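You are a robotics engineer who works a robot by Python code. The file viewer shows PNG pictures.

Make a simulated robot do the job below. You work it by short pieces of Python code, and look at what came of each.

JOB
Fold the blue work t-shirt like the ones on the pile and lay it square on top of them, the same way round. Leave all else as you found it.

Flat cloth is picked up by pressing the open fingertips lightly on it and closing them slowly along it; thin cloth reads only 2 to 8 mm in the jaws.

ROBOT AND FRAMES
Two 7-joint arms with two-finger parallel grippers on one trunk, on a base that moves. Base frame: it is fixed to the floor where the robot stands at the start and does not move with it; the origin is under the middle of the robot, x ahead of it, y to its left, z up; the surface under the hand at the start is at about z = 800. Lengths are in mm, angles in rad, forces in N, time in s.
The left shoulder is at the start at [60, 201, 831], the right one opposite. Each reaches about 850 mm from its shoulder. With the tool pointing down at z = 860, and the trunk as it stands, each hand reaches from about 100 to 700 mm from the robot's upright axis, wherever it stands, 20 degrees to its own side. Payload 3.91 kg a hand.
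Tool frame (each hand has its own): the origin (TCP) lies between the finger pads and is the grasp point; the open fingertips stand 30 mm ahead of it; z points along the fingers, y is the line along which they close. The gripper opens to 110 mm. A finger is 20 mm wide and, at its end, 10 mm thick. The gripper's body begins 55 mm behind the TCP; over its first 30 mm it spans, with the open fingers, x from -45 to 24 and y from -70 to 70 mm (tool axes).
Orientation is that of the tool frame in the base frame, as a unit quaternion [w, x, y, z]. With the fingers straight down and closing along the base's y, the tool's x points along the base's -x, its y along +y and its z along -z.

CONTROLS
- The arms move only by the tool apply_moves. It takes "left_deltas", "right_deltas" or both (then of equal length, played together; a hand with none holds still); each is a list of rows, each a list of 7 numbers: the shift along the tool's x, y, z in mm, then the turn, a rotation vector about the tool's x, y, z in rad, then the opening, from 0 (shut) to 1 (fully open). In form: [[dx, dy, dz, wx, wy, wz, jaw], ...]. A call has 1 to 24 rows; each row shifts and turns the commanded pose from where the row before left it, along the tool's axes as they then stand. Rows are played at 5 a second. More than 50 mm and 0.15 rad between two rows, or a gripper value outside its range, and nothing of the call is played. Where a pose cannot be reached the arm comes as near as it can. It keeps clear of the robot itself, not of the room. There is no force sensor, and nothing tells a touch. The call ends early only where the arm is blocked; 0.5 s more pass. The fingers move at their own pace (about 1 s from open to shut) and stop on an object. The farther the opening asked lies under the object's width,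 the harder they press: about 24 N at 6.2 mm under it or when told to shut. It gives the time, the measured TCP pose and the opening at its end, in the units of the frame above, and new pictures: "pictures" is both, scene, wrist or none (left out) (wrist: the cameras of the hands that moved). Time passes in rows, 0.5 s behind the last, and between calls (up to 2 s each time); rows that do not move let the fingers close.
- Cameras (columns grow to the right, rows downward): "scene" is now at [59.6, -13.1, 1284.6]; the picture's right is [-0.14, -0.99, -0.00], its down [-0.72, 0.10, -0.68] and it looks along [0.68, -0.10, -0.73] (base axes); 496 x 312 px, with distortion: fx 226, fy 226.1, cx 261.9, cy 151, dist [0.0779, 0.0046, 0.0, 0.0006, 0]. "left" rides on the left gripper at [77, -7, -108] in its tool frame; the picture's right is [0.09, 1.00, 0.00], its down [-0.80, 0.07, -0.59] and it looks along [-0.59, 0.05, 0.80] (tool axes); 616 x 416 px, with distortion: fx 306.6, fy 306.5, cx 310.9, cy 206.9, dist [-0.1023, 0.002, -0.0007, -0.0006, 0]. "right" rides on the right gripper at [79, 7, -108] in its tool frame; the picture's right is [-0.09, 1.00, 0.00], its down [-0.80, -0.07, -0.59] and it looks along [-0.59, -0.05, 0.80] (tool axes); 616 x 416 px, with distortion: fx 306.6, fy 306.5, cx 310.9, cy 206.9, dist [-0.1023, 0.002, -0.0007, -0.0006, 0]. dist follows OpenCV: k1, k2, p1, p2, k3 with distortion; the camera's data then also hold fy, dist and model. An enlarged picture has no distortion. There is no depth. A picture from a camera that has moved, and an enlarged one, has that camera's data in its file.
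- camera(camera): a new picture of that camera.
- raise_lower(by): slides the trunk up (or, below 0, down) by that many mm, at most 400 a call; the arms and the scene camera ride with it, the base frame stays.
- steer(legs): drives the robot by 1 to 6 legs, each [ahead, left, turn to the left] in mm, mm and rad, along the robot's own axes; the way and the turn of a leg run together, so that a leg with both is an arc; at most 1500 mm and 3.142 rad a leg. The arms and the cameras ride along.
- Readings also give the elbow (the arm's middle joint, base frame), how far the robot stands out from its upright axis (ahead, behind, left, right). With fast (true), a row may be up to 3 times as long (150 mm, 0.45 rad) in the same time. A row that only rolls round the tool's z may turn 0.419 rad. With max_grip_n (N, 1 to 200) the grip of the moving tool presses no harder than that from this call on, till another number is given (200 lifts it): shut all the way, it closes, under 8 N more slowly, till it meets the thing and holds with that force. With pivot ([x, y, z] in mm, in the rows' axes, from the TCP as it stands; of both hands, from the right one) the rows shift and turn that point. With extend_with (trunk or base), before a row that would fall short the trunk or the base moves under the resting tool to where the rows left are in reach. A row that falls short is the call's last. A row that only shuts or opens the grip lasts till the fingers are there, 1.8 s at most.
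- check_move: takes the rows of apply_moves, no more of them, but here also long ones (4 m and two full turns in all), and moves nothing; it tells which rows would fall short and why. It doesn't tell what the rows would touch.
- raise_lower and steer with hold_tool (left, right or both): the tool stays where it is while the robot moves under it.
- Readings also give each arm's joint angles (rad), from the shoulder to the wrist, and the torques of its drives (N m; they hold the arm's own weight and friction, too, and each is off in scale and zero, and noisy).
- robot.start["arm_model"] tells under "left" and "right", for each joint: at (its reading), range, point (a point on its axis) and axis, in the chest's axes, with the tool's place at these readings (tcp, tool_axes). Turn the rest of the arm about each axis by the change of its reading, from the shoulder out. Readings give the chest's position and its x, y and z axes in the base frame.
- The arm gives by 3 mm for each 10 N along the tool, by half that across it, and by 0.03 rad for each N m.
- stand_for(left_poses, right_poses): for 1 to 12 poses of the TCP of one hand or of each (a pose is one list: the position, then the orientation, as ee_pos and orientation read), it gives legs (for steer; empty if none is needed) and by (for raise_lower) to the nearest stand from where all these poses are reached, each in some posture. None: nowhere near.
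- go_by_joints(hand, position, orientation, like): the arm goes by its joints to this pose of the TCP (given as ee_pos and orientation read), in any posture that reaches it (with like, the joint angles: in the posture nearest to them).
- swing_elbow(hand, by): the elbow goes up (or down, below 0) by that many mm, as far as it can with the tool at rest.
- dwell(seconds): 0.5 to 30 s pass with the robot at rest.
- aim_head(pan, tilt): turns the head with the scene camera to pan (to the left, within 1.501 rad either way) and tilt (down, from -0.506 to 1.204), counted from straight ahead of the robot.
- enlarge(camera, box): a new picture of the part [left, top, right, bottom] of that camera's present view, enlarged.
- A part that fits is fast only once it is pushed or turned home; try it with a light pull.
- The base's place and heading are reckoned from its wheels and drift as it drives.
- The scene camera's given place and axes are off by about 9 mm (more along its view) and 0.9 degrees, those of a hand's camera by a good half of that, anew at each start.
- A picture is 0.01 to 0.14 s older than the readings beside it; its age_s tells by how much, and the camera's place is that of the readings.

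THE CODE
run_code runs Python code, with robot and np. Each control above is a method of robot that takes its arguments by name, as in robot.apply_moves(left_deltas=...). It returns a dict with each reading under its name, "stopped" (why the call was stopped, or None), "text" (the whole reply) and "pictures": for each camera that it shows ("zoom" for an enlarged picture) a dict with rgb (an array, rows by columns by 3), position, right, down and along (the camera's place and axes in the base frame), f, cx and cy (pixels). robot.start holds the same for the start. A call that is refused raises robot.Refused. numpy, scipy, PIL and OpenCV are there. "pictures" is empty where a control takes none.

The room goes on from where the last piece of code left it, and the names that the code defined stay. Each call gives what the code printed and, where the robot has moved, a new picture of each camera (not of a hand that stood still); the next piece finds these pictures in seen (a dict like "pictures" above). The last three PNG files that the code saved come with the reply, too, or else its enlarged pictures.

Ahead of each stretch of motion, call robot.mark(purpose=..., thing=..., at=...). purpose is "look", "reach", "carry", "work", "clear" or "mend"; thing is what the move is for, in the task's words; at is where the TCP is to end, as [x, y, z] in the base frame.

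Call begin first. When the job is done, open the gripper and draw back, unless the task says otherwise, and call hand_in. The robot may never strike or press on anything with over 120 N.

Request:
begin()

```text
The code runs in /workdir/runs/start0.
clock: 0.0
left_ee_pos: [431.1, 111.5, 1033.9]
left_orientation: [-0.001, 0.0, 1.0, 0.0]
left_gripper_width: 109.8
left_joint angles: [-0.51, 0.372, 0.058, 1.077, -0.33, 1.871, 0.494]
left_joint torques: [-3.44, -7.84, 0.9, -6.14, -0.15, 0.18, 0.07]
left_elbow: [167.0, 253.0, 1147.0]
right_ee_pos: [370.3, -248.1, 1012.4]
right_orientation: [0.0, 0.0, 1.0, 0.0]
right_gripper_width: 109.8
right_joint angles: [-0.14, 0.037, 0.148, 1.4, -0.349, 1.794, 0.225]
right_joint torques: [-2.3, -6.29, 2.15, -5.75, -0.01, -0.12, 0.05]
right_elbow: [72.0, -316.0, 1149.0]
trunk travel left (down, up): [-275.0, 315.0]
robot x, y, heading: [4.3, -0.2, -0.004]
stands out: [480.0, 290.0, 330.0, 390.0]
chest position: [1.2, -0.3, 830.8]
chest axes: [[1.0, 0.0, -0.0014], [0.0, 1.0, 0.0003], [0.0014, -0.0003, 1.0]]
head pan, tilt: [-0.143, 0.815]
at 0 s; pictures: scene, right, left
```

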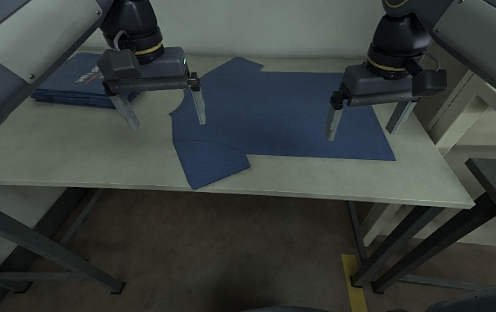

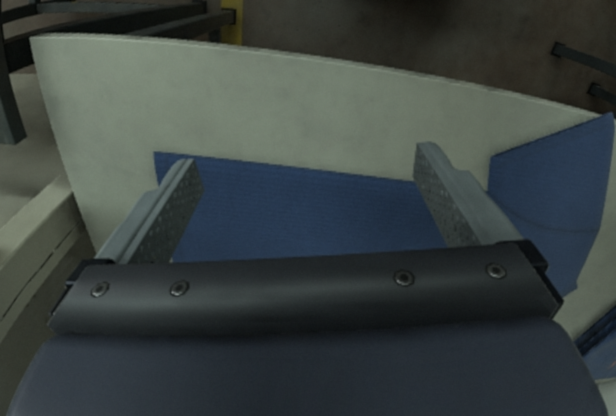

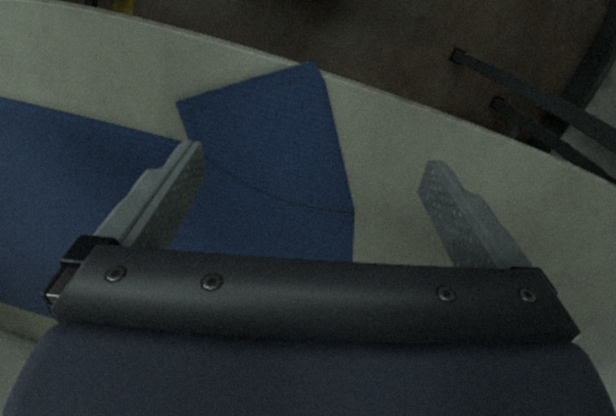

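```python
from PIL import Image
import json
print(robot.start.keys())
for k,v in robot.start.items():
    if k not in ('pictures','text'): print(k, v)
for k,p in robot.start['pictures'].items():
    print(k,{a:b for a,b in p.items() if a!='rgb'})
z=robot.enlarge(camera='scene',box=[10,30,170,130])
Image.fromarray(z['pictures']['zoom']['rgb']).save('z1.png')
print({a:b for a,b in z['pictures']['zoom'].items() if a!='rgb'}, z['pictures']['zoom']['rgb'].shape)
z=robot.enlarge(camera='scene',box=[140,30,420,210])
Image.fromarray(z['pictures']['zoom']['rgb']).save('z2.png')
```

```text
dict_keys(['stopped', 'text', 'clock', 'left_ee_pos', 'left_orientation', 'left_gripper_width', 'left_joint angles', 'left_joint torques', 'left_elbow', 'right_ee_pos', 'right_orientation', 'right_gripper_width', 'right_joint angles', 'right_joint torques', 'right_elbow', 'trunk travel left (down, up)', 'robot x, y, heading', 'stands out', 'chest position', 'chest axes', 'head pan, tilt', 'pictures', 'arm_model'])
stopped None
clock 0.0
left_ee_pos [431.1, 111.5, 1033.9]
left_orientation [-0.001, 0.0, 1.0, 0.0]
left_gripper_width 109.8
left_joint angles [-0.51, 0.372, 0.058, 1.077, -0.33, 1.871, 0.494]
left_joint torques [-3.44, -7.84, 0.9, -6.14, -0.15, 0.18, 0.07]
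left_elbow [167.0, 253.0, 1147.0]
right_ee_pos [370.3, -248.1, 1012.4]
right_orientation [0.0, 0.0, 1.0, 0.0]
right_gripper_width 109.8
right_joint angles [-0.14, 0.037, 0.148, 1.4, -0.349, 1.794, 0.225]
right_joint torques [-2.3, -6.29, 2.15, -5.75, -0.01, -0.12, 0.05]
right_elbow [72.0, -316.0, 1149.0]
trunk travel left (down, up) [-275.0, 315.0]
robot x, y, heading [4.3, -0.2, -0.004]
stands out [480.0, 290.0, 330.0, 390.0]
chest position [1.2, -0.3, 830.8]
chest axes [[1.0, 0.0, -0.0014], [0.0, 1.0, 0.0003], [0.0014, -0.0003, 1.0]]
head pan, tilt [-0.143, 0.815]
arm_model {'left': {'at': [-0.50946, 0.37193, 0.0569, 1.07634, -0.33039, 1.87152, 0.49428], 'range': [[-2.25147, 2.25147], [-1.46608, 2.05949], [-2.56563, 2.56563], [0.03491, 2.6529], [-2.86234, 2.86234], [-2.00713, 2.00713], [-3.00197, 3.00197]], 'point': [[59.0, 146.5, -150.9], [58.8, 201.7, 0.2], [90.9, 217.2, 95.2], [165.6, 253.5, 316.7], [249.5, 208.3, 346.4], [427.8, 112.2, 409.5], [428.0, 112.2, 339.5]], 'axis': [[-0.0013, 0.3432, 0.9393], [0.4882, 0.82, -0.2989], [-0.3159, -0.1533, -0.9363], [0.5336, 0.7873, -0.3089], [-0.8405, 0.4529, -0.2974], [0.4742, 0.8804, 0.0009], [-0.0016, -0.0002, 1.0]], 'slides': [False, False, False, False, False, False, False], 'tcp': [428.2, 112.2, 204.5], 'tool_axes': [[-1.0, -0.0002, -0.0016], [-0.0002, 1.0, 0.0002], [0.0016, 0.0002, -1.0]]}, 'right': {'at': [-0.13963, 0.0363, 0.14818, 1.4001, -0.34959, 1.79437, 0.22567], 'range': [[-2.25147, 2.25147], [-1.46608, 2.05949], [-2.56563, 2.56563], [0.03491, 2.6529], [-2.86234, 2.86234], [-2.00713, 2.00713], [-3.00197, 3.00197]], 'point': [[59.0, -146.0, -150.8], [58.8, -201.1, 0.4], [62.4, -235.4, 95.8], [70.6, -315.2, 318.3], [165.4, -293.5, 340.6], [367.0, -247.4, 388.1], [367.1, -247.4, 318.1]], 'axis': [[0.0013, 0.3426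, -0.9395], [-0.1396, 0.9303, 0.3391], [0.0347, -0.3376, 0.9407], [-0.2843, 0.899, 0.3331], [0.9501, 0.2176, 0.2236], [-0.223, 0.9748, -0.0008], [0.002, -0.0003, -1.0]], 'slides': [False, False, False, False, False, False, False], 'tcp': [367.4, -247.4, 183.1], 'tool_axes': [[-1.0, 0.0007, -0.002], [0.0007, 1.0, -0.0003], [0.002, -0.0003, -1.0]]}}
scene {'position': array([  59.6,  -13.1, 1284.6]), 'right': array([-1.425e-01, -9.898e-01, -1.000e-04]), 'down': array([-0.7214,  0.104 , -0.6846]), 'along': array([ 0.6777, -0.0975, -0.7289]), 'f': 226.0, 'cx': 261.9, 'cy': 151.0, 'fy': 226.1, 'dist': array([0.0779, 0.0046, 0.    , 0.0006, 0.    ]), 'model': 'radial', 'age_s': 0.046}
right {'position': array([ 290.6, -240. , 1120.9]), 'right': array([0.086 , 0.9964, 0.0011]), 'down': array([ 0.8012, -0.0699,  0.5943]), 'along': array([ 0.5922, -0.0502, -0.8043]), 'f': 306.6, 'cx': 310.9, 'cy': 206.9, 'fy': 306.5, 'dist': array([-0.1023,  0.002 , -0.0007, -0.0006,  0.    ]), 'model': 'radial', 'age_s': 0.037}
left {'position': array([ 354.2,  104.6, 1142.6]), 'right': array([-0.0894,  0.996 ,  0.0019]), 'down': array([0.8014, 0.0709, 0.5939]), 'along': array([ 0.5915,  0.0546, -0.8046]), 'f': 306.6, 'cx': 310.9, 'cy': 206.9, 'fy': 306.5, 'dist': array([-0.1023,  0.002 , -0.0007, -0.0006,  0.    ]), 'model': 'radial', 'age_s': 0.023}
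{'position': array([  59.6,  -13.1, 1284.6]), 'right': array([-1.425e-01, -9.898e-01, -1.000e-04]), 'down': array([-0.7214,  0.104 , -0.6846]), 'along': array([ 0.6777, -0.0975, -0.7289]), 'f': 720.9, 'cx': 759.9, 'cy': 373.2, 'age_s': 0.046} (312, 496, 3)
at 0 s; pictures: z1.png, z2.png
```

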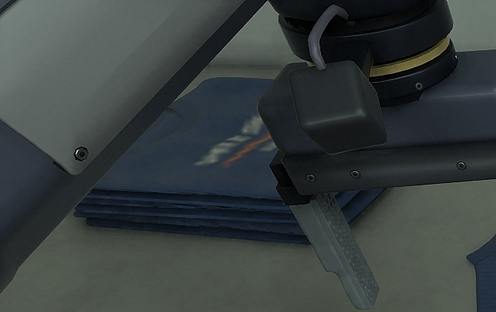

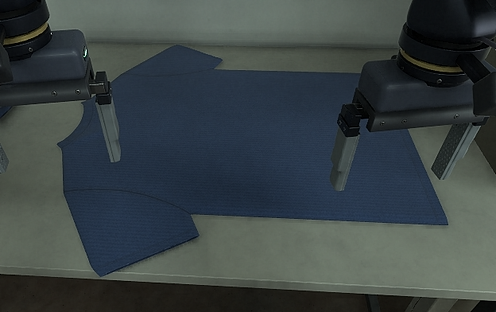

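```python
import cv2
from scipy.spatial.transform import Rotation as R
def proj(p,P):
    P=np.asarray(P,float); d=P-p['position']
    x=d@p['right']; y=d@p['down']; z=d@p['along']
    z=np.where(z>1e-3,z,np.nan)
    x=x/z;y=y/z
    if 'dist' in p and p['dist'] is not None:
        k1,k2,p1,p2,k3=p['dist']; r2=x*x+y*y
        s=1+k1*r2+k2*r2**2+k3*r2**3
        x,y=x*s+2*p1*x*y+p2*(r2+2*x*x), y*s+p1*(r2+2*y*y)+2*p2*x*y
        x=np.where(r2<2.6,x,np.nan)
    return np.stack([p['f']*x+p['cx'],p.get('fy',p['f'])*y+p['cy']],-1)
def ray(p,u,v):
    K=np.array([[p['f'],0,p['cx']],[0,p.get('fy',p['f']),p['cy']],[0,0,1.]])
    D=np.array(p.get('dist',np.zeros(5)),float)
    xy=cv2.undistortPointsIter(np.array([[[u,v]]],float),K,D,None,None,(cv2.TERM_CRITERIA_COUNT|cv2.TERM_CRITERIA_EPS,100,1e-9))[0,0]
    d=xy[0]*p['right']+xy[1]*p['down']+p['along']
    return d/np.linalg.norm(d)
def onz(p,u,v,z=800):
    d=ray(p,u,v); t=(z-p['position'][2])/d[2]
    return p['position']+t*d
def ortho(p,xr,yr,z=800,s=1.0,grid=100,gain=1.0,name=None):
    xs=np.arange(xr[1],xr[0],-1/s); ys=np.arange(yr[1],yr[0],-1/s)
    X,Y=np.meshgrid(xs,ys,indexing='ij')
    uv=proj(p,np.stack([X,Y,np.full_like(X,z)],-1))
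    uv=np.nan_to_num(uv,nan=-100).astype(np.float32)
    im=cv2.remap(np.ascontiguousarray(p['rgb']),uv[...,0],uv[...,1],cv2.INTER_CUBIC)
    im=np.clip(im.astype(float)*gain,0,255).astype(np.uint8)
    if grid:
        for x in range(int(np.ceil(xr[0]/grid))*grid,int(xr[1]),grid):
            r=int(round((xr[1]-x)*s)); 
            for c in range(0,im.shape[1],6): im[min(r,im.shape[0]-1),c:c+1]=(255,255,0)
            cv2.putText(im,str(x),(2,r-2),0,0.4,(255,255,0),1)
        for y in range(int(np.ceil(yr[0]/grid))*grid,int(yr[1]),grid):
            c=int(round((yr[1]-y)*s))
            im[::6,min(c,im.shape[1]-1)]=(255,255,0)
            cv2.putText(im,str(y),(c+2,12),0,0.4,(255,255,0),1)
    if name: Image.fromarray(im).save(name)
    return im
S=robot.start['pictures']
ortho(S['scene'],(200,1100),(-650,900),s=0.8,gain=1.5,name='o1.png')
ortho(S['left'],(200,1100),(-650,900),s=0.8,gain=1.5,name='o2.png')
ortho(S['right'],(200,1100),(-650,900),s=0.8,gain=1.5,name='o3.png');
```

```text
at 0 s; pictures: o1.png, o2.png, o3.png
```

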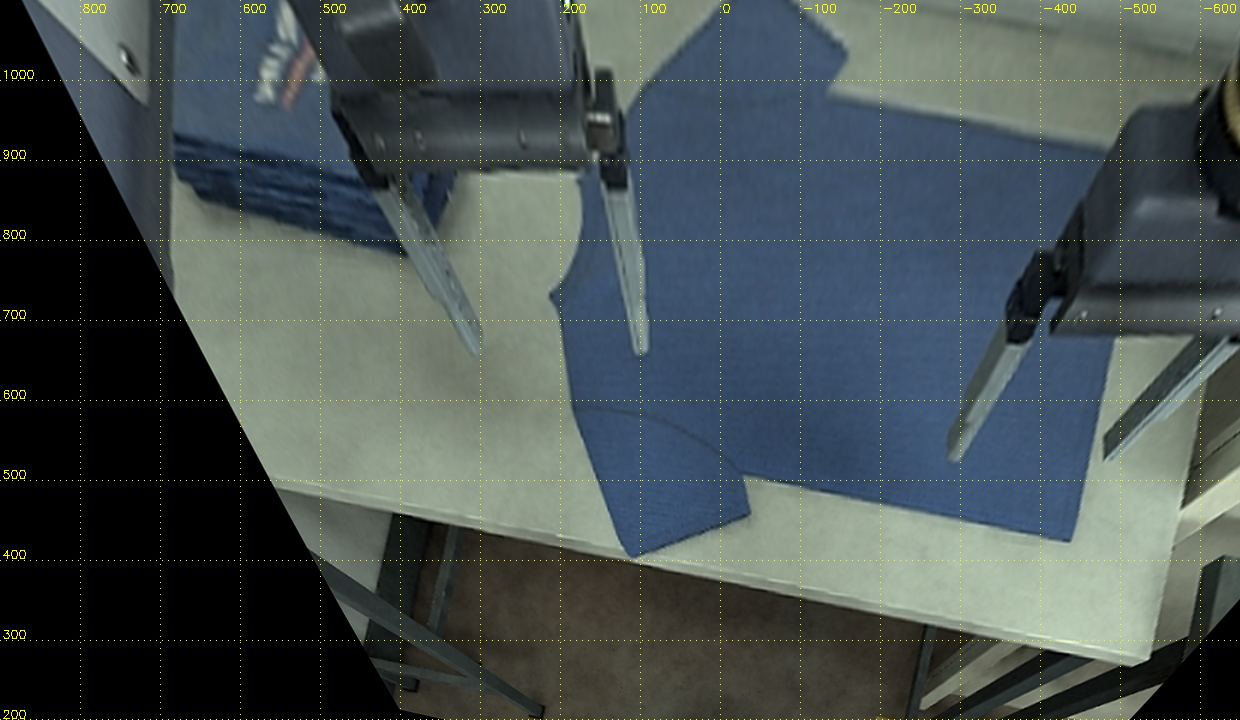

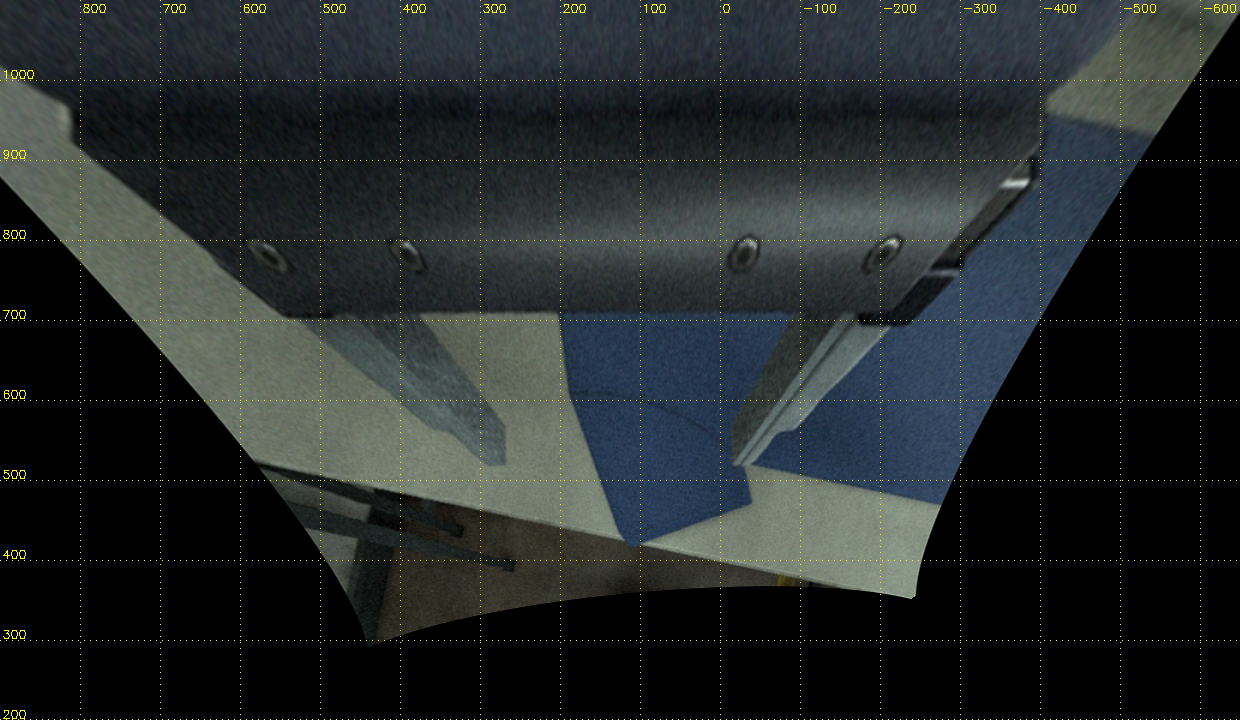

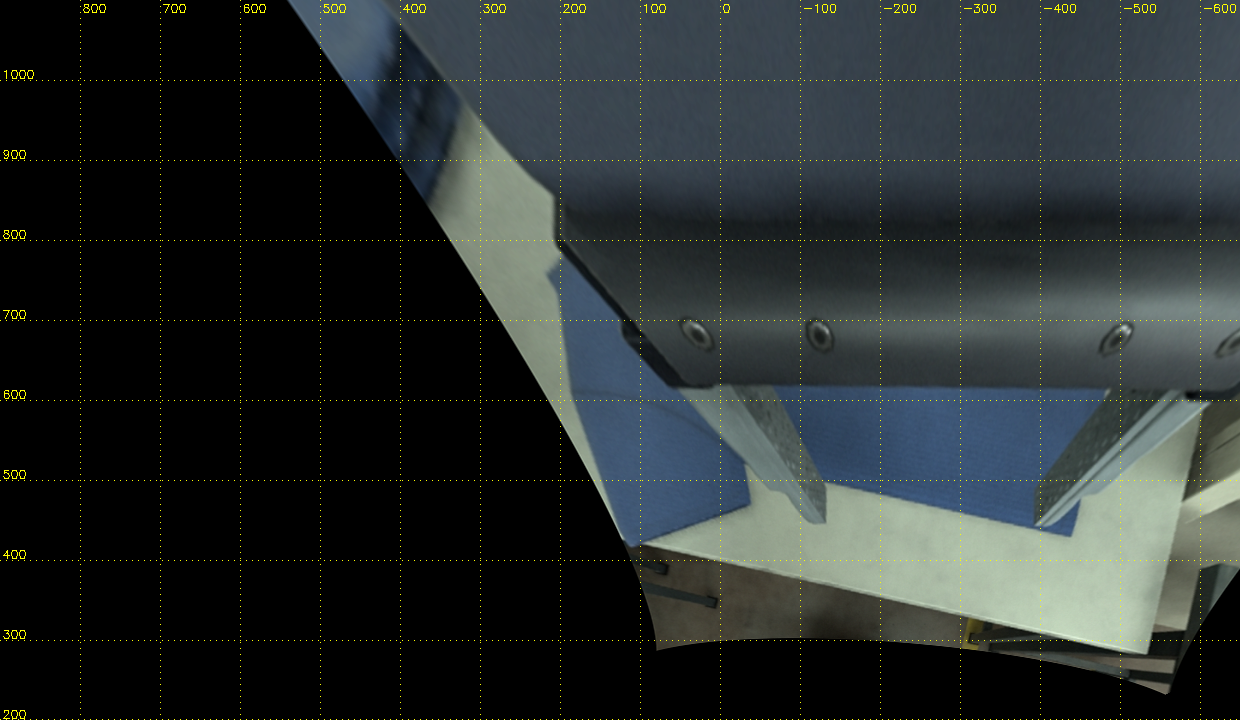

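```python
def zoom(cam,box,name,gain=1.6,up=2):
    z=robot.enlarge(camera=cam,box=box)['pictures']['zoom']
    im=np.clip(z['rgb'].astype(float)*gain,0,255).astype(np.uint8)
    im=cv2.resize(im,None,fx=up,fy=up,interpolation=cv2.INTER_CUBIC)
    Image.fromarray(im).save(name); return z
za=zoom('scene',[28,45,112,98],'z1.png',2.2)
zb=zoom('scene',[28,70,150,125],'z2.png',2.2)
zc=zoom('right',[540,290,616,416],'z3.png',2.0)
```

```text
at 0 s; pictures: z1.png, z2.png, z3.png
```

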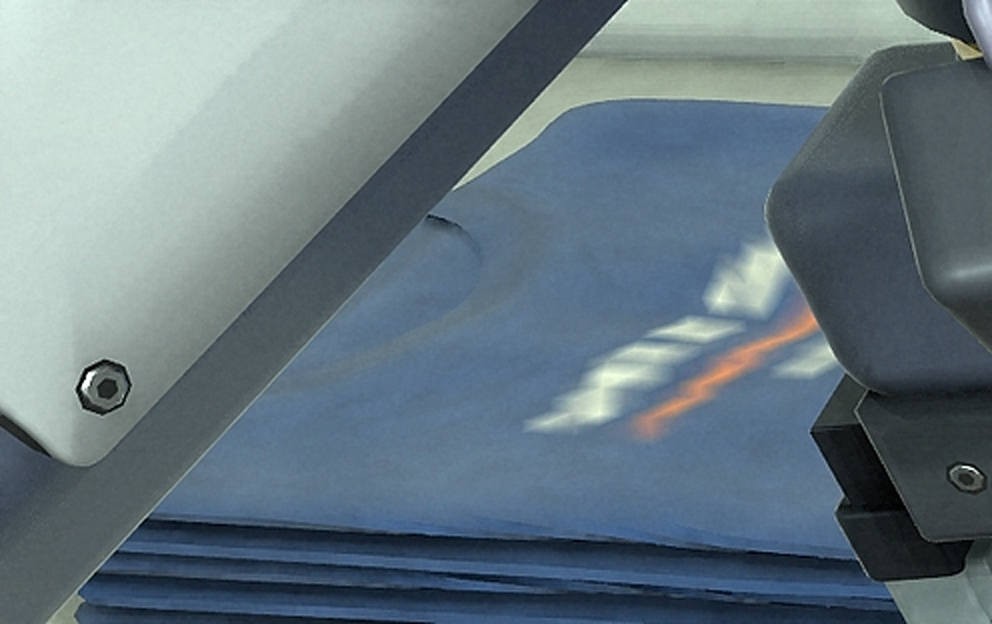

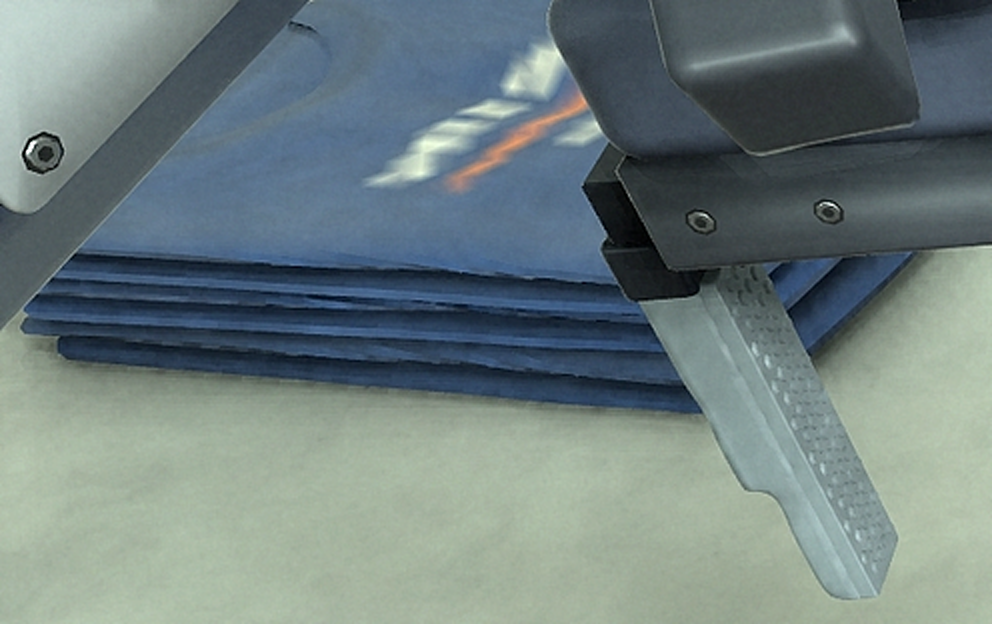

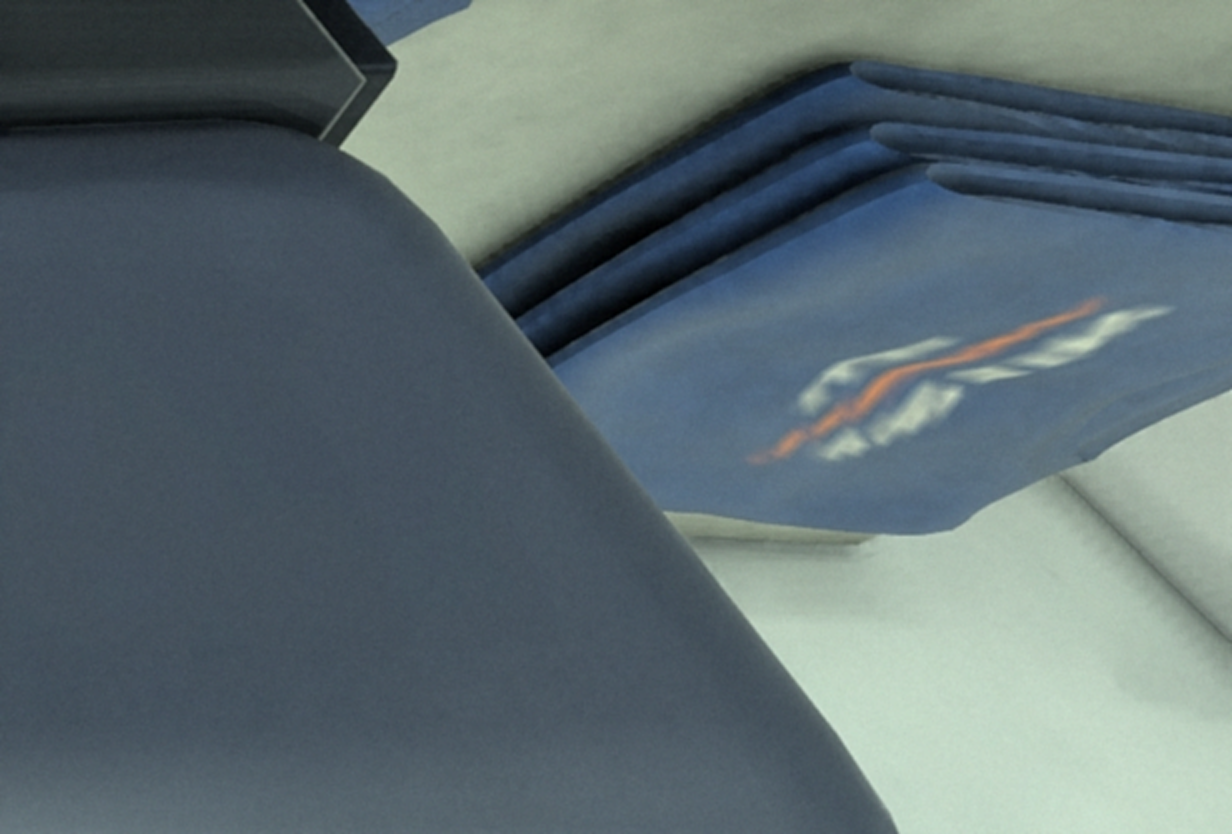

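```python
za=zoom('scene',[0,156,248,312],'z1.png',2.8)
zb=zoom('scene',[248,156,496,312],'z2.png',2.8)
p=S['scene']
for n,uv in dict(footL1=(18,290),footL2=(117,291),footR1=(356,286),footR2=(379,291),base=(310,307)).items():
    print(n,onz(p,*uv,z=0).round(), onz(p,*uv,z=300).round())
im=np.clip(p['rgb']*2.2,0,255).astype(np.uint8)
Image.fromarray(cv2.resize(im,None,fx=2.5,fy=2.5,interpolation=cv2.INTER_CUBIC)).save('z3.png')
```

```text
footL1 [ 541. 1061.    0.] [428. 810. 300.]
footL2 [448. 628.   0.] [357. 479. 300.]
footR1 [ 296. -510.    0.] [ 241. -394.  300.]
footR2 [ 265. -608.    0.] [ 217. -469.  300.]
base [ 244. -264.    0.] [ 201. -205.  300.]
at 0 s; pictures: z1.png, z2.png, z3.png
```

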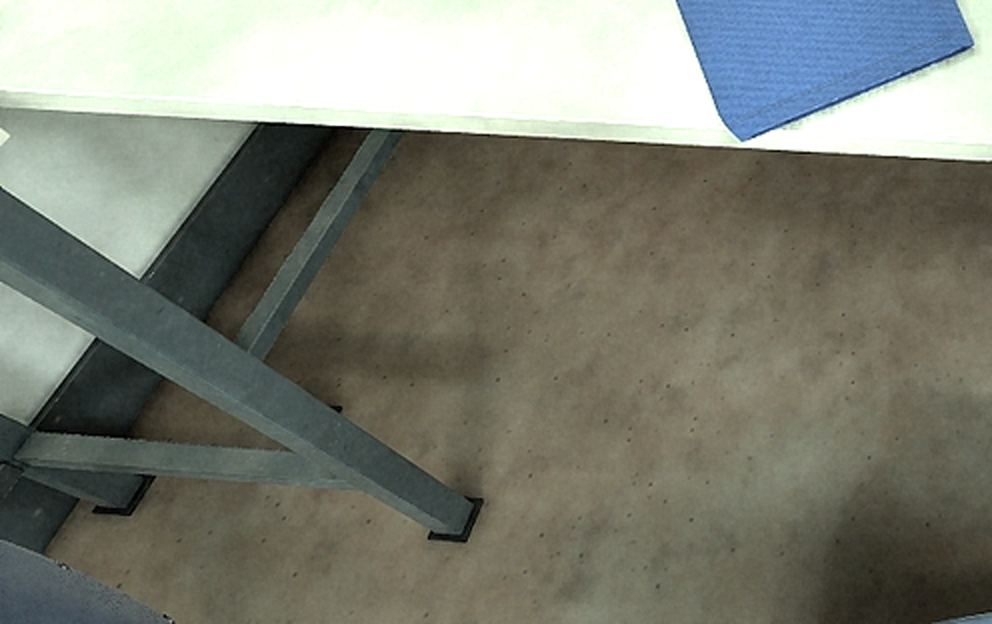

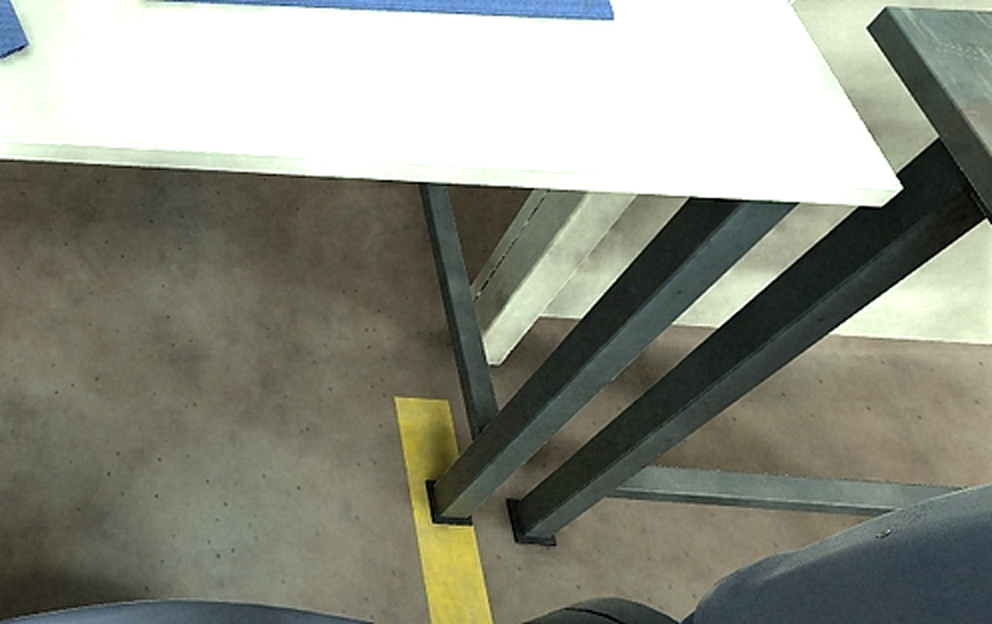

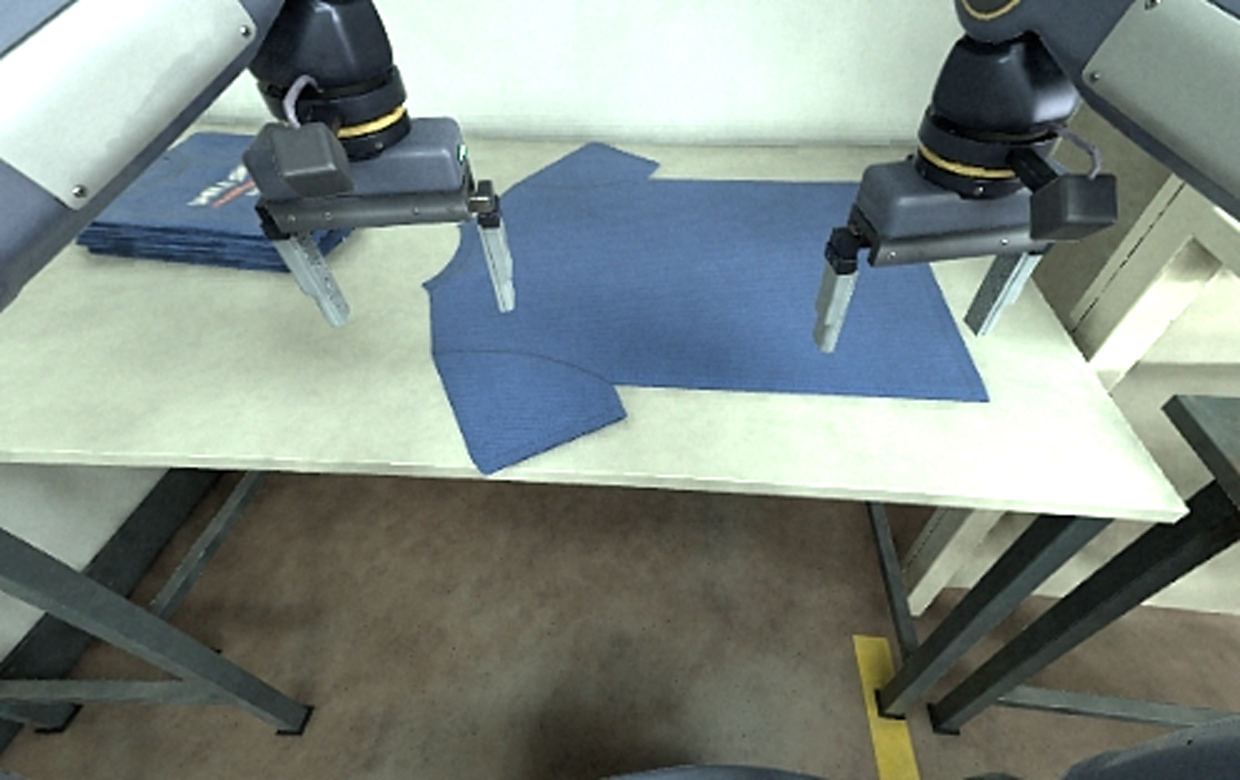

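```python
robot.mark(purpose='look',thing='floor and bench beside the table',at=[431,111,1034])
r=robot.aim_head(pan=0.75,tilt=1.1)
pL=r['pictures']['scene']
def show(p,name,gain=2.0,up=2.5):
    im=np.clip(p['rgb']*float(gain),0,255).astype(np.uint8)
    Image.fromarray(cv2.resize(im,None,fx=up,fy=up,interpolation=cv2.INTER_CUBIC)).save(name)
show(pL,'z1.png',2.2)
print({a:b for a,b in pL.items() if a!='rgb'})
```

```text
{'position': array([  22.1,   46.6, 1262.1]), 'right': array([ 0.6826, -0.7308, -0.0012]), 'down': array([-0.652 , -0.6082, -0.4528]), 'along': array([ 0.3302,  0.3099, -0.8916]), 'f': 226.0, 'cx': 261.9, 'cy': 151.0, 'fy': 226.1, 'dist': array([0.0779, 0.0046, 0.    , 0.0006, 0.    ]), 'model': 'radial', 'age_s': 0.052}
at 2 s; pictures: scene, z1.png
```

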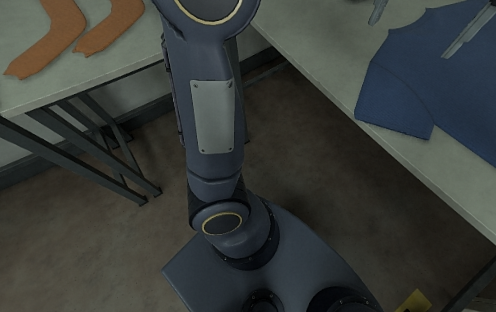

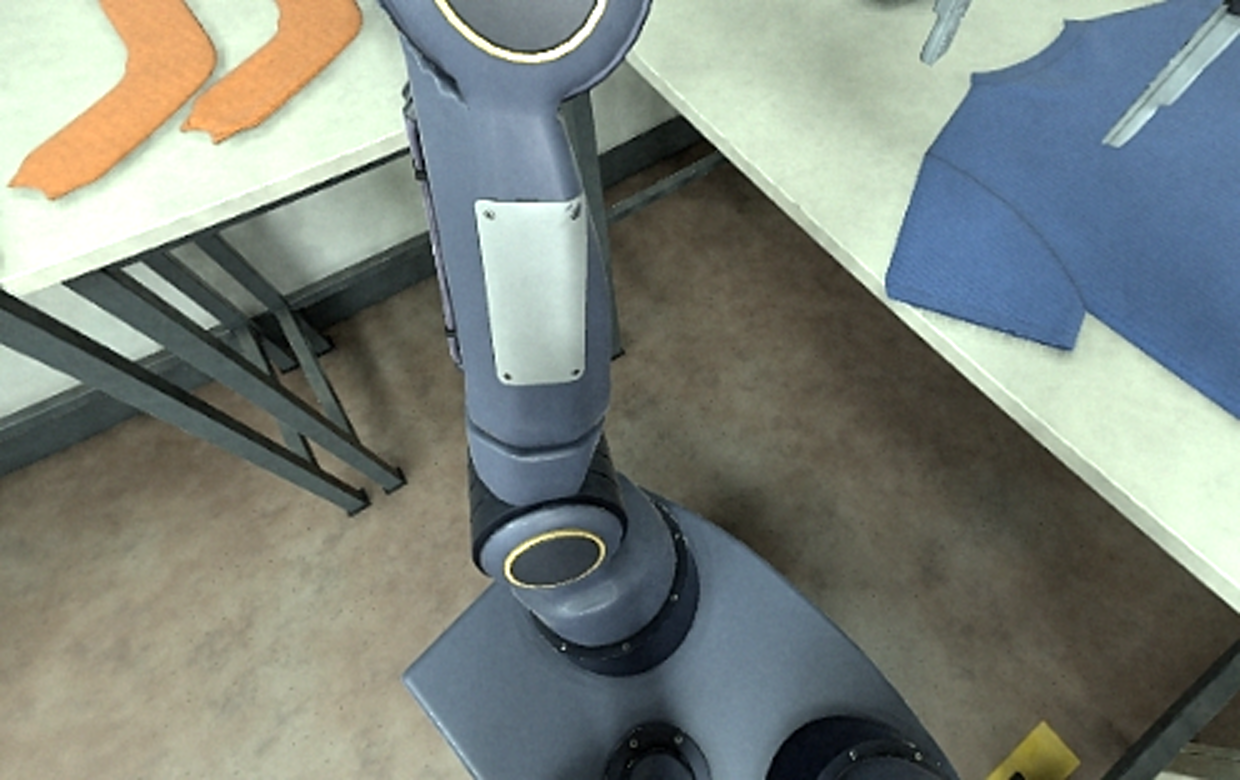

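```python
ortho(pL,(-300,900),(-400,1200),s=0.7,gain=1.8,name='o1.png')
ortho(pL,(-300,500),(-400,500),z=680,s=1,gain=2,name='o2.png')
ortho(pL,(-400,1100),(-600,1300),z=0,s=0.6,gain=2.2,name='o3.png');
```

```text
at 2 s; pictures: o1.png, o2.png, o3.png
```

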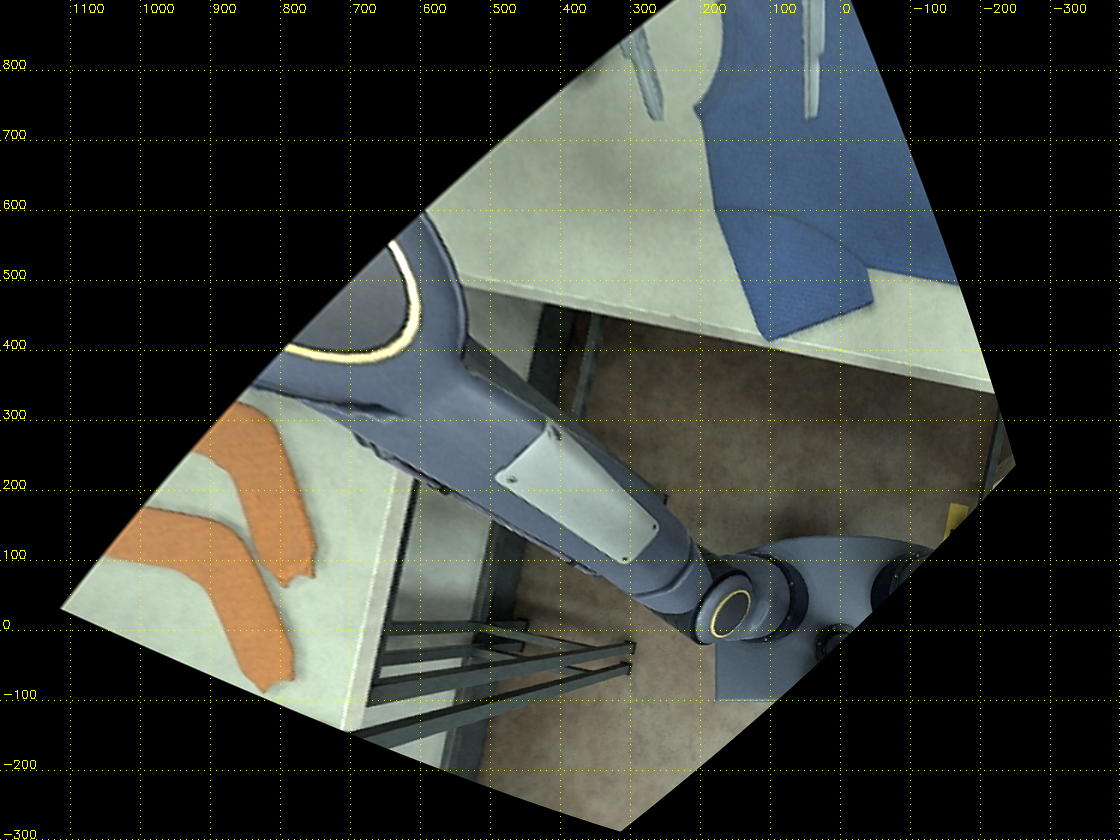

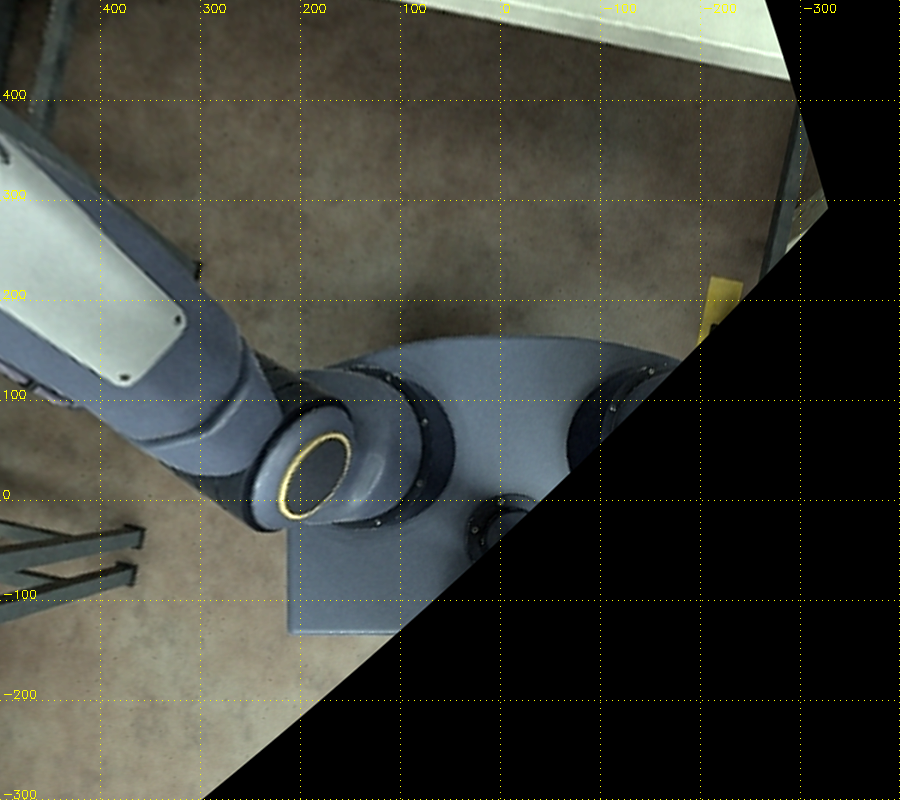

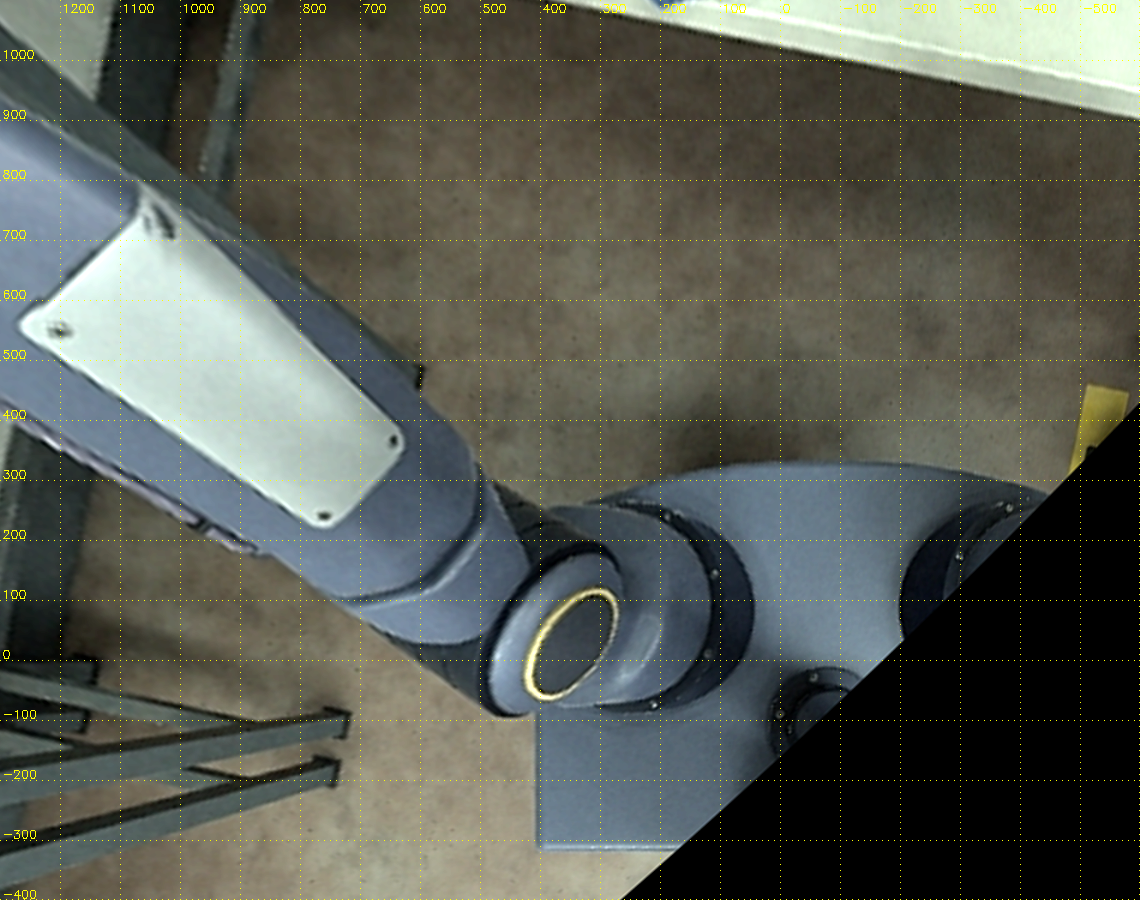

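```python
from scipy.optimize import least_squares
AM=robot.start['arm_model']
def fk(side,q):
    m=AM[side]; Rm=np.eye(3); t=np.zeros(3); pts=[]
    for i in range(7):
        p=np.array(m['point'][i]); a=np.array(m['axis'][i]); a=a/np.linalg.norm(a)
        pts.append(Rm@p+t)
        Ri=R.from_rotvec(a*(q[i]-m['at'][i])).as_matrix()
        t=Rm@(p-Ri@p)+t; Rm=Rm@Ri
    return Rm@np.array(m['tcp'])+t, Rm@np.array(m['tool_axes']).T, np.array(pts)
for s in ('left','right'):
    pos,Rm,pts=fk(s,AM[s]['at']); print(s,pos,np.linalg.norm(pts[3]-pts[1]),np.linalg.norm(pts[5]-pts[3]),np.linalg.norm(pos-pts[5]))
# table frame from the front edge as seen by three cameras
def edge_pts(p,uvs): return np.array([onz(p,u,v)[:2] for u,v in uvs])
for nm,p,uvs in (('scene',S['scene'],[(2,181.5),(100,184),(300,194),(470,204)]),('right',S['right'],[(32,39),(200,43),(400,68),(560,104)]),('left',S['left'],[(40,3),(200,36),(450,115),(610,183)])):
    P=edge_pts(p,uvs); k=np.polyfit(P[:,1],P[:,0],1); print(nm,P.round().tolist(),np.arctan(k[0]),k[1])
q=lambda Rm:(lambda x:[x[3],x[0],x[1],x[2]])(R.from_matrix(Rm).as_quat())
for pos in ([1080,-60,830],[1100,580,880]):
    try:
        r=robot.stand_for(left_poses=[pos+[0,0,1,0]]); print(r['text'])
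    except Exception as e: print(e)
```

```text
left [428.2 112.2 204.5] 338.0262267931292 311.97174551551944 205.000390243531
right [ 367.4 -247.4  183.1] 337.96221682312364 311.96448515816667 205.00039024353103
scene [[500.0, 558.0], [456.0, 339.0], [352.0, -151.0], [278.0, -525.0]] 0.203334636364155 384.85568175648217
right [[286.0, -530.0], [322.0, -350.0], [363.0, -156.0], [407.0, 33.0]] 0.2122744117252191 398.569400141659
left [[366.0, -180.0], [401.0, -4.0], [459.0, 278.0], [523.0, 570.0]] 0.20662242570351502 402.1527154795928
legs: [[450.0, -75.0, 0.0], [0.0, 0.0, -0.524]]
by: 300.0
legs: [[525.0, 300.0, 0.0]]
by: 300.0
at 2 s; pictures: scene
```

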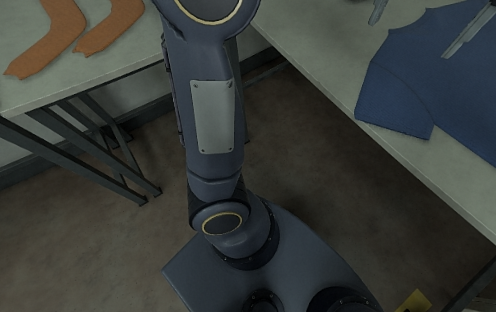

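```python
A0=-0.207
def T2B(u,v,z): 
    return np.array([u*np.cos(A0)-v*np.sin(A0),u*np.sin(A0)+v*np.cos(A0),z],float)
def B2T(p):
    p=np.asarray(p,float); return np.stack([p[...,0]*np.cos(A0)+p[...,1]*np.sin(A0),-p[...,0]*np.sin(A0)+p[...,1]*np.cos(A0),p[...,2]],-1)
R0=R.from_matrix(np.diag([-1.,1,-1]))
def ori(yaw,tilt=0,az=0):
    # yaw in table frame; tilt of the fingers from straight down towards azimuth az (table frame)
    ax=np.array([np.sin(az+A0),-np.cos(az+A0),0])
    return R.from_rotvec(ax*tilt)*R.from_rotvec([0,0,yaw+A0])*R0
def q2R(qq): return R.from_quat([qq[1],qq[2],qq[3],qq[0]])
def R2q(r): x=r.as_quat(); return [float(x[3]),float(x[0]),float(x[1]),float(x[2])]
CMD={}; JAW={'left':1.0,'right':1.0}; last=None
def sync(r,sides=('left','right')):
    for s in sides: CMD[s]=(np.array(r[s+'_ee_pos'],float),q2R(r[s+'_orientation']))
def rows_for(s,seq,start=None):
    p0,r0=start or CMD[s]; rows=[]
    for p,r,j in seq:
        rows.append([float(x) for x in (*r0.inv().apply(p-p0),*(r0.inv()*r).as_rotvec(),j)]); p0,r0=p,r
    return rows
def report(r):
    for s in ('left','right'):
        m=np.array(r[s+'_ee_pos']); 
        print(s,'T',B2T(m).round(1),'err',(B2T(m)-B2T(CMD[s][0])).round(1),'rot',round((q2R(r[s+'_orientation'])*CMD[s][1].inv()).magnitude(),3),'w',r[s+'_gripper_width'],'q',r[s+'_joint angles'],'tq',r[s+'_joint torques'],'elb',B2T(r[s+'_elbow']).round())
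    print('stopped',r['stopped'],'base',r.get('robot x, y, heading'),'chest',r.get('chest position'),'t',r['clock'])
def play(L=None,Rr=None,pictures=None,quiet=False,**kw):
    global last
    n=len(L or Rr)
    for i in range(0,n,24):
        a={}
        if L: a['left_deltas']=rows_for('left',L[i:i+24])
        if Rr: a['right_deltas']=rows_for('right',Rr[i:i+24])
        if pictures and i+24>=n: a['pictures']=pictures
        r=robot.apply_moves(**a,**kw); last=r
        for s,sq in (('left',L),('right',Rr)):
            if sq: e=sq[i:i+24][-1]; CMD[s]=(e[0],e[1]); JAW[s]=e[2]
        if r['stopped']: print(r['text']); break
    if not quiet: report(r)
    return r
def ease(n):
    t=np.arange(1,n+1)/n; return 0.5*t+0.5*(3*t*t-2*t**3)
def seg(s,p1,r1=None,j1=None,n=10,start=None,bulge=(0,0,0),e=True):
    p0,r0,j0=start if start else (*CMD[s],JAW[s])
    r1=r0 if r1 is None else r1; j1=j0 if j1 is None else j1
    d=(r0.inv()*r1).as_rotvec(); ts=ease(n) if e else np.arange(1,n+1)/n
    return [(p0+(p1-p0)*t+np.array(bulge)*4*t*(1-t),r0*R.from_rotvec(d*t),float(j0+(j1-j0)*(i+1)/n)) for i,t in enumerate(ts)]
def orthoT(p,ur,vr,z=800,s=1.0,grid=100,gain=1.5,name=None):
    pp=dict(p)
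    for k in ('position','right','down','along'): pp[k]=B2T(p[k])
    return ortho(pp,ur,vr,z,s,grid,gain,name)
robot.mark(purpose='reach',thing='blue work t-shirt: near sleeve and hem corner',at=T2B(428,185,875).tolist())
r=robot.raise_lower(by=230,hold_tool='both'); sync(r); report(r)
L=seg('left',T2B(428,185,875),ori(-np.pi/2),48/110,n=16)
Rr=seg('right',T2B(545,-320,875),ori(np.pi/2),48/110,n=16)
r=play(L,Rr)
r=robot.aim_head(pan=0.1,tilt=0.82)
p1=r['pictures']['scene']
orthoT(p1,(300,1250),(-550,1000),s=0.8,name='o1.png')
```

```text
left T [ 399.   198.2 1033.1] err [0. 0. 0.] rot 0.0 w 109.8 q [-0.372, 0.417, 0.003, 1.738, -0.36, 1.145, 0.552] tq [-3.31, -8.96, 1.33, -5.83, -0.14, 0.25, 0.02] elb [ 130.  294. 1368.]
right T [ 412.9 -166.8 1011.4] err [0. 0. 0.] rot 0.0 w 109.8 q [-0.002, 0.143, 0.033, 2.011, -0.414, 1.04, 0.257] tq [-2.91, -8.66, 2.08, -5.07, 0.03, -0.05, 0.02] elb [ 171. -287. 1375.]
stopped None base [4.3, -0.2, -0.004] chest [1.6, -0.3, 1060.9] t 5.5
left T [427.1 184.3 876.7] err [-0.9 -0.7  1.7] rot 0.003 w 47.9 q [-0.077, 0.789, 0.262, 1.782, -0.737, 0.84, -0.937] tq [-3.93, -12.74, 2.07, -3.35, -0.14, 0.15, 0.01] elb [ 238.  322. 1291.]
right T [ 544.5 -319.2  877.3] err [-0.5  0.8  2.3] rot 0.004 w 47.9 q [0.55, 0.621, 0.127, 1.559, -0.511, 0.871, -1.499] tq [-4.94, -17.11, 2.61, -3.88, -0.08, -0.22, 0.08] elb [ 304. -337. 1284.]
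stopped None base [4.3, -0.2, -0.004] chest [2.3, -0.9, 1060.8] t 9.9
at 11 s; pictures: scene, right, left, o1.png
```

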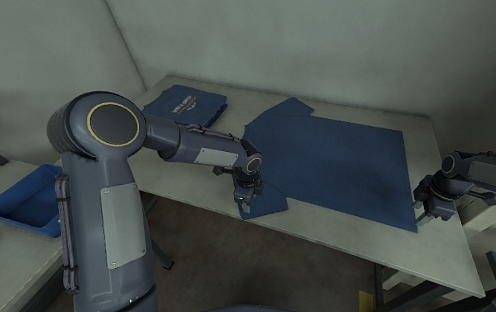

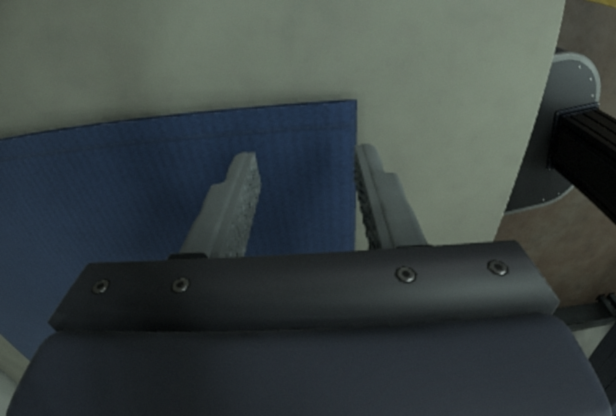

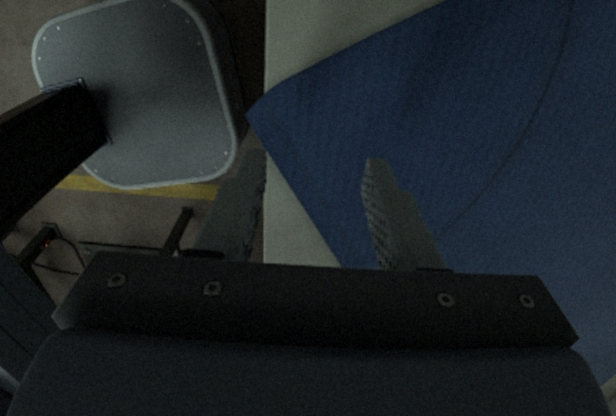

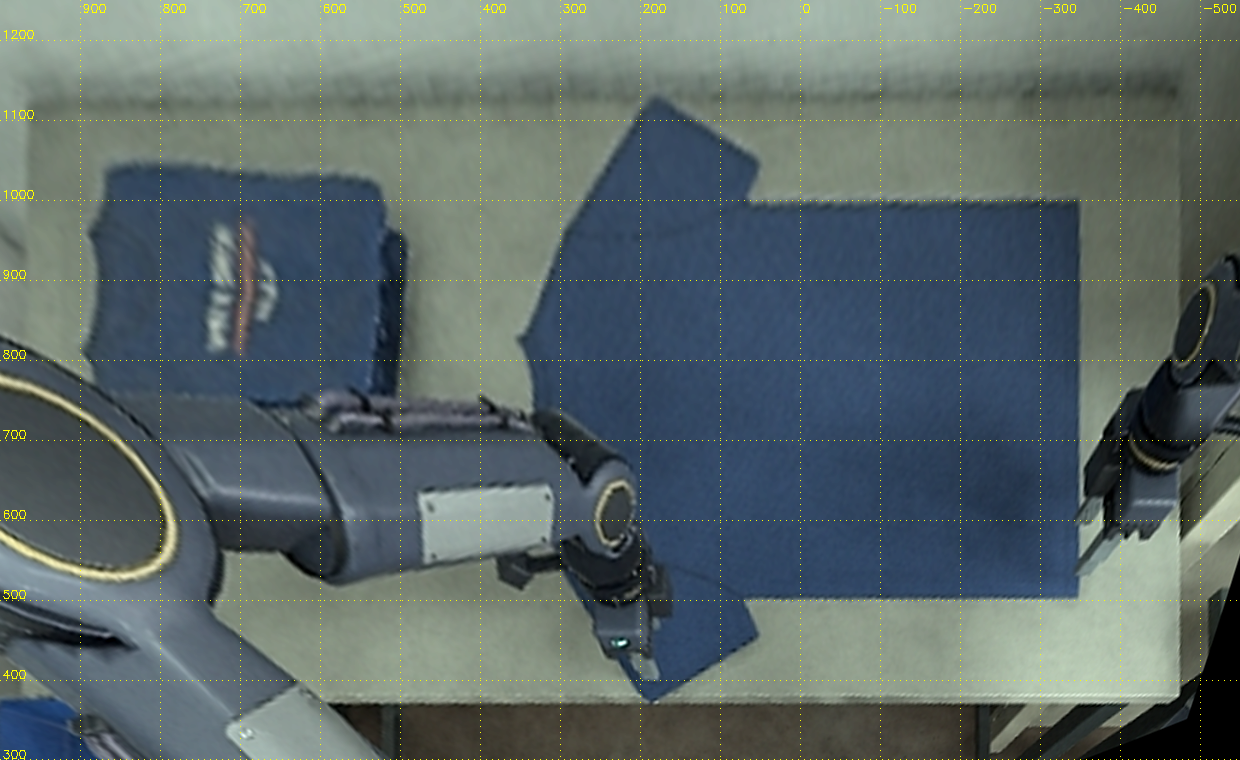

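```python
W1=dict(seen)
zp=zoom('scene',[135,75,240,141],'z1.png',2.2,2.4)
orthoT(zp,(620,1060),(450,900),z=850,s=2,grid=50,gain=2.2,name='o1.png')
zl=zoom('left',[0,0,300,416],'z2.png',3.5,1.5)
```

```text
at 11 s; pictures: z1.png, o1.png, z2.png
```

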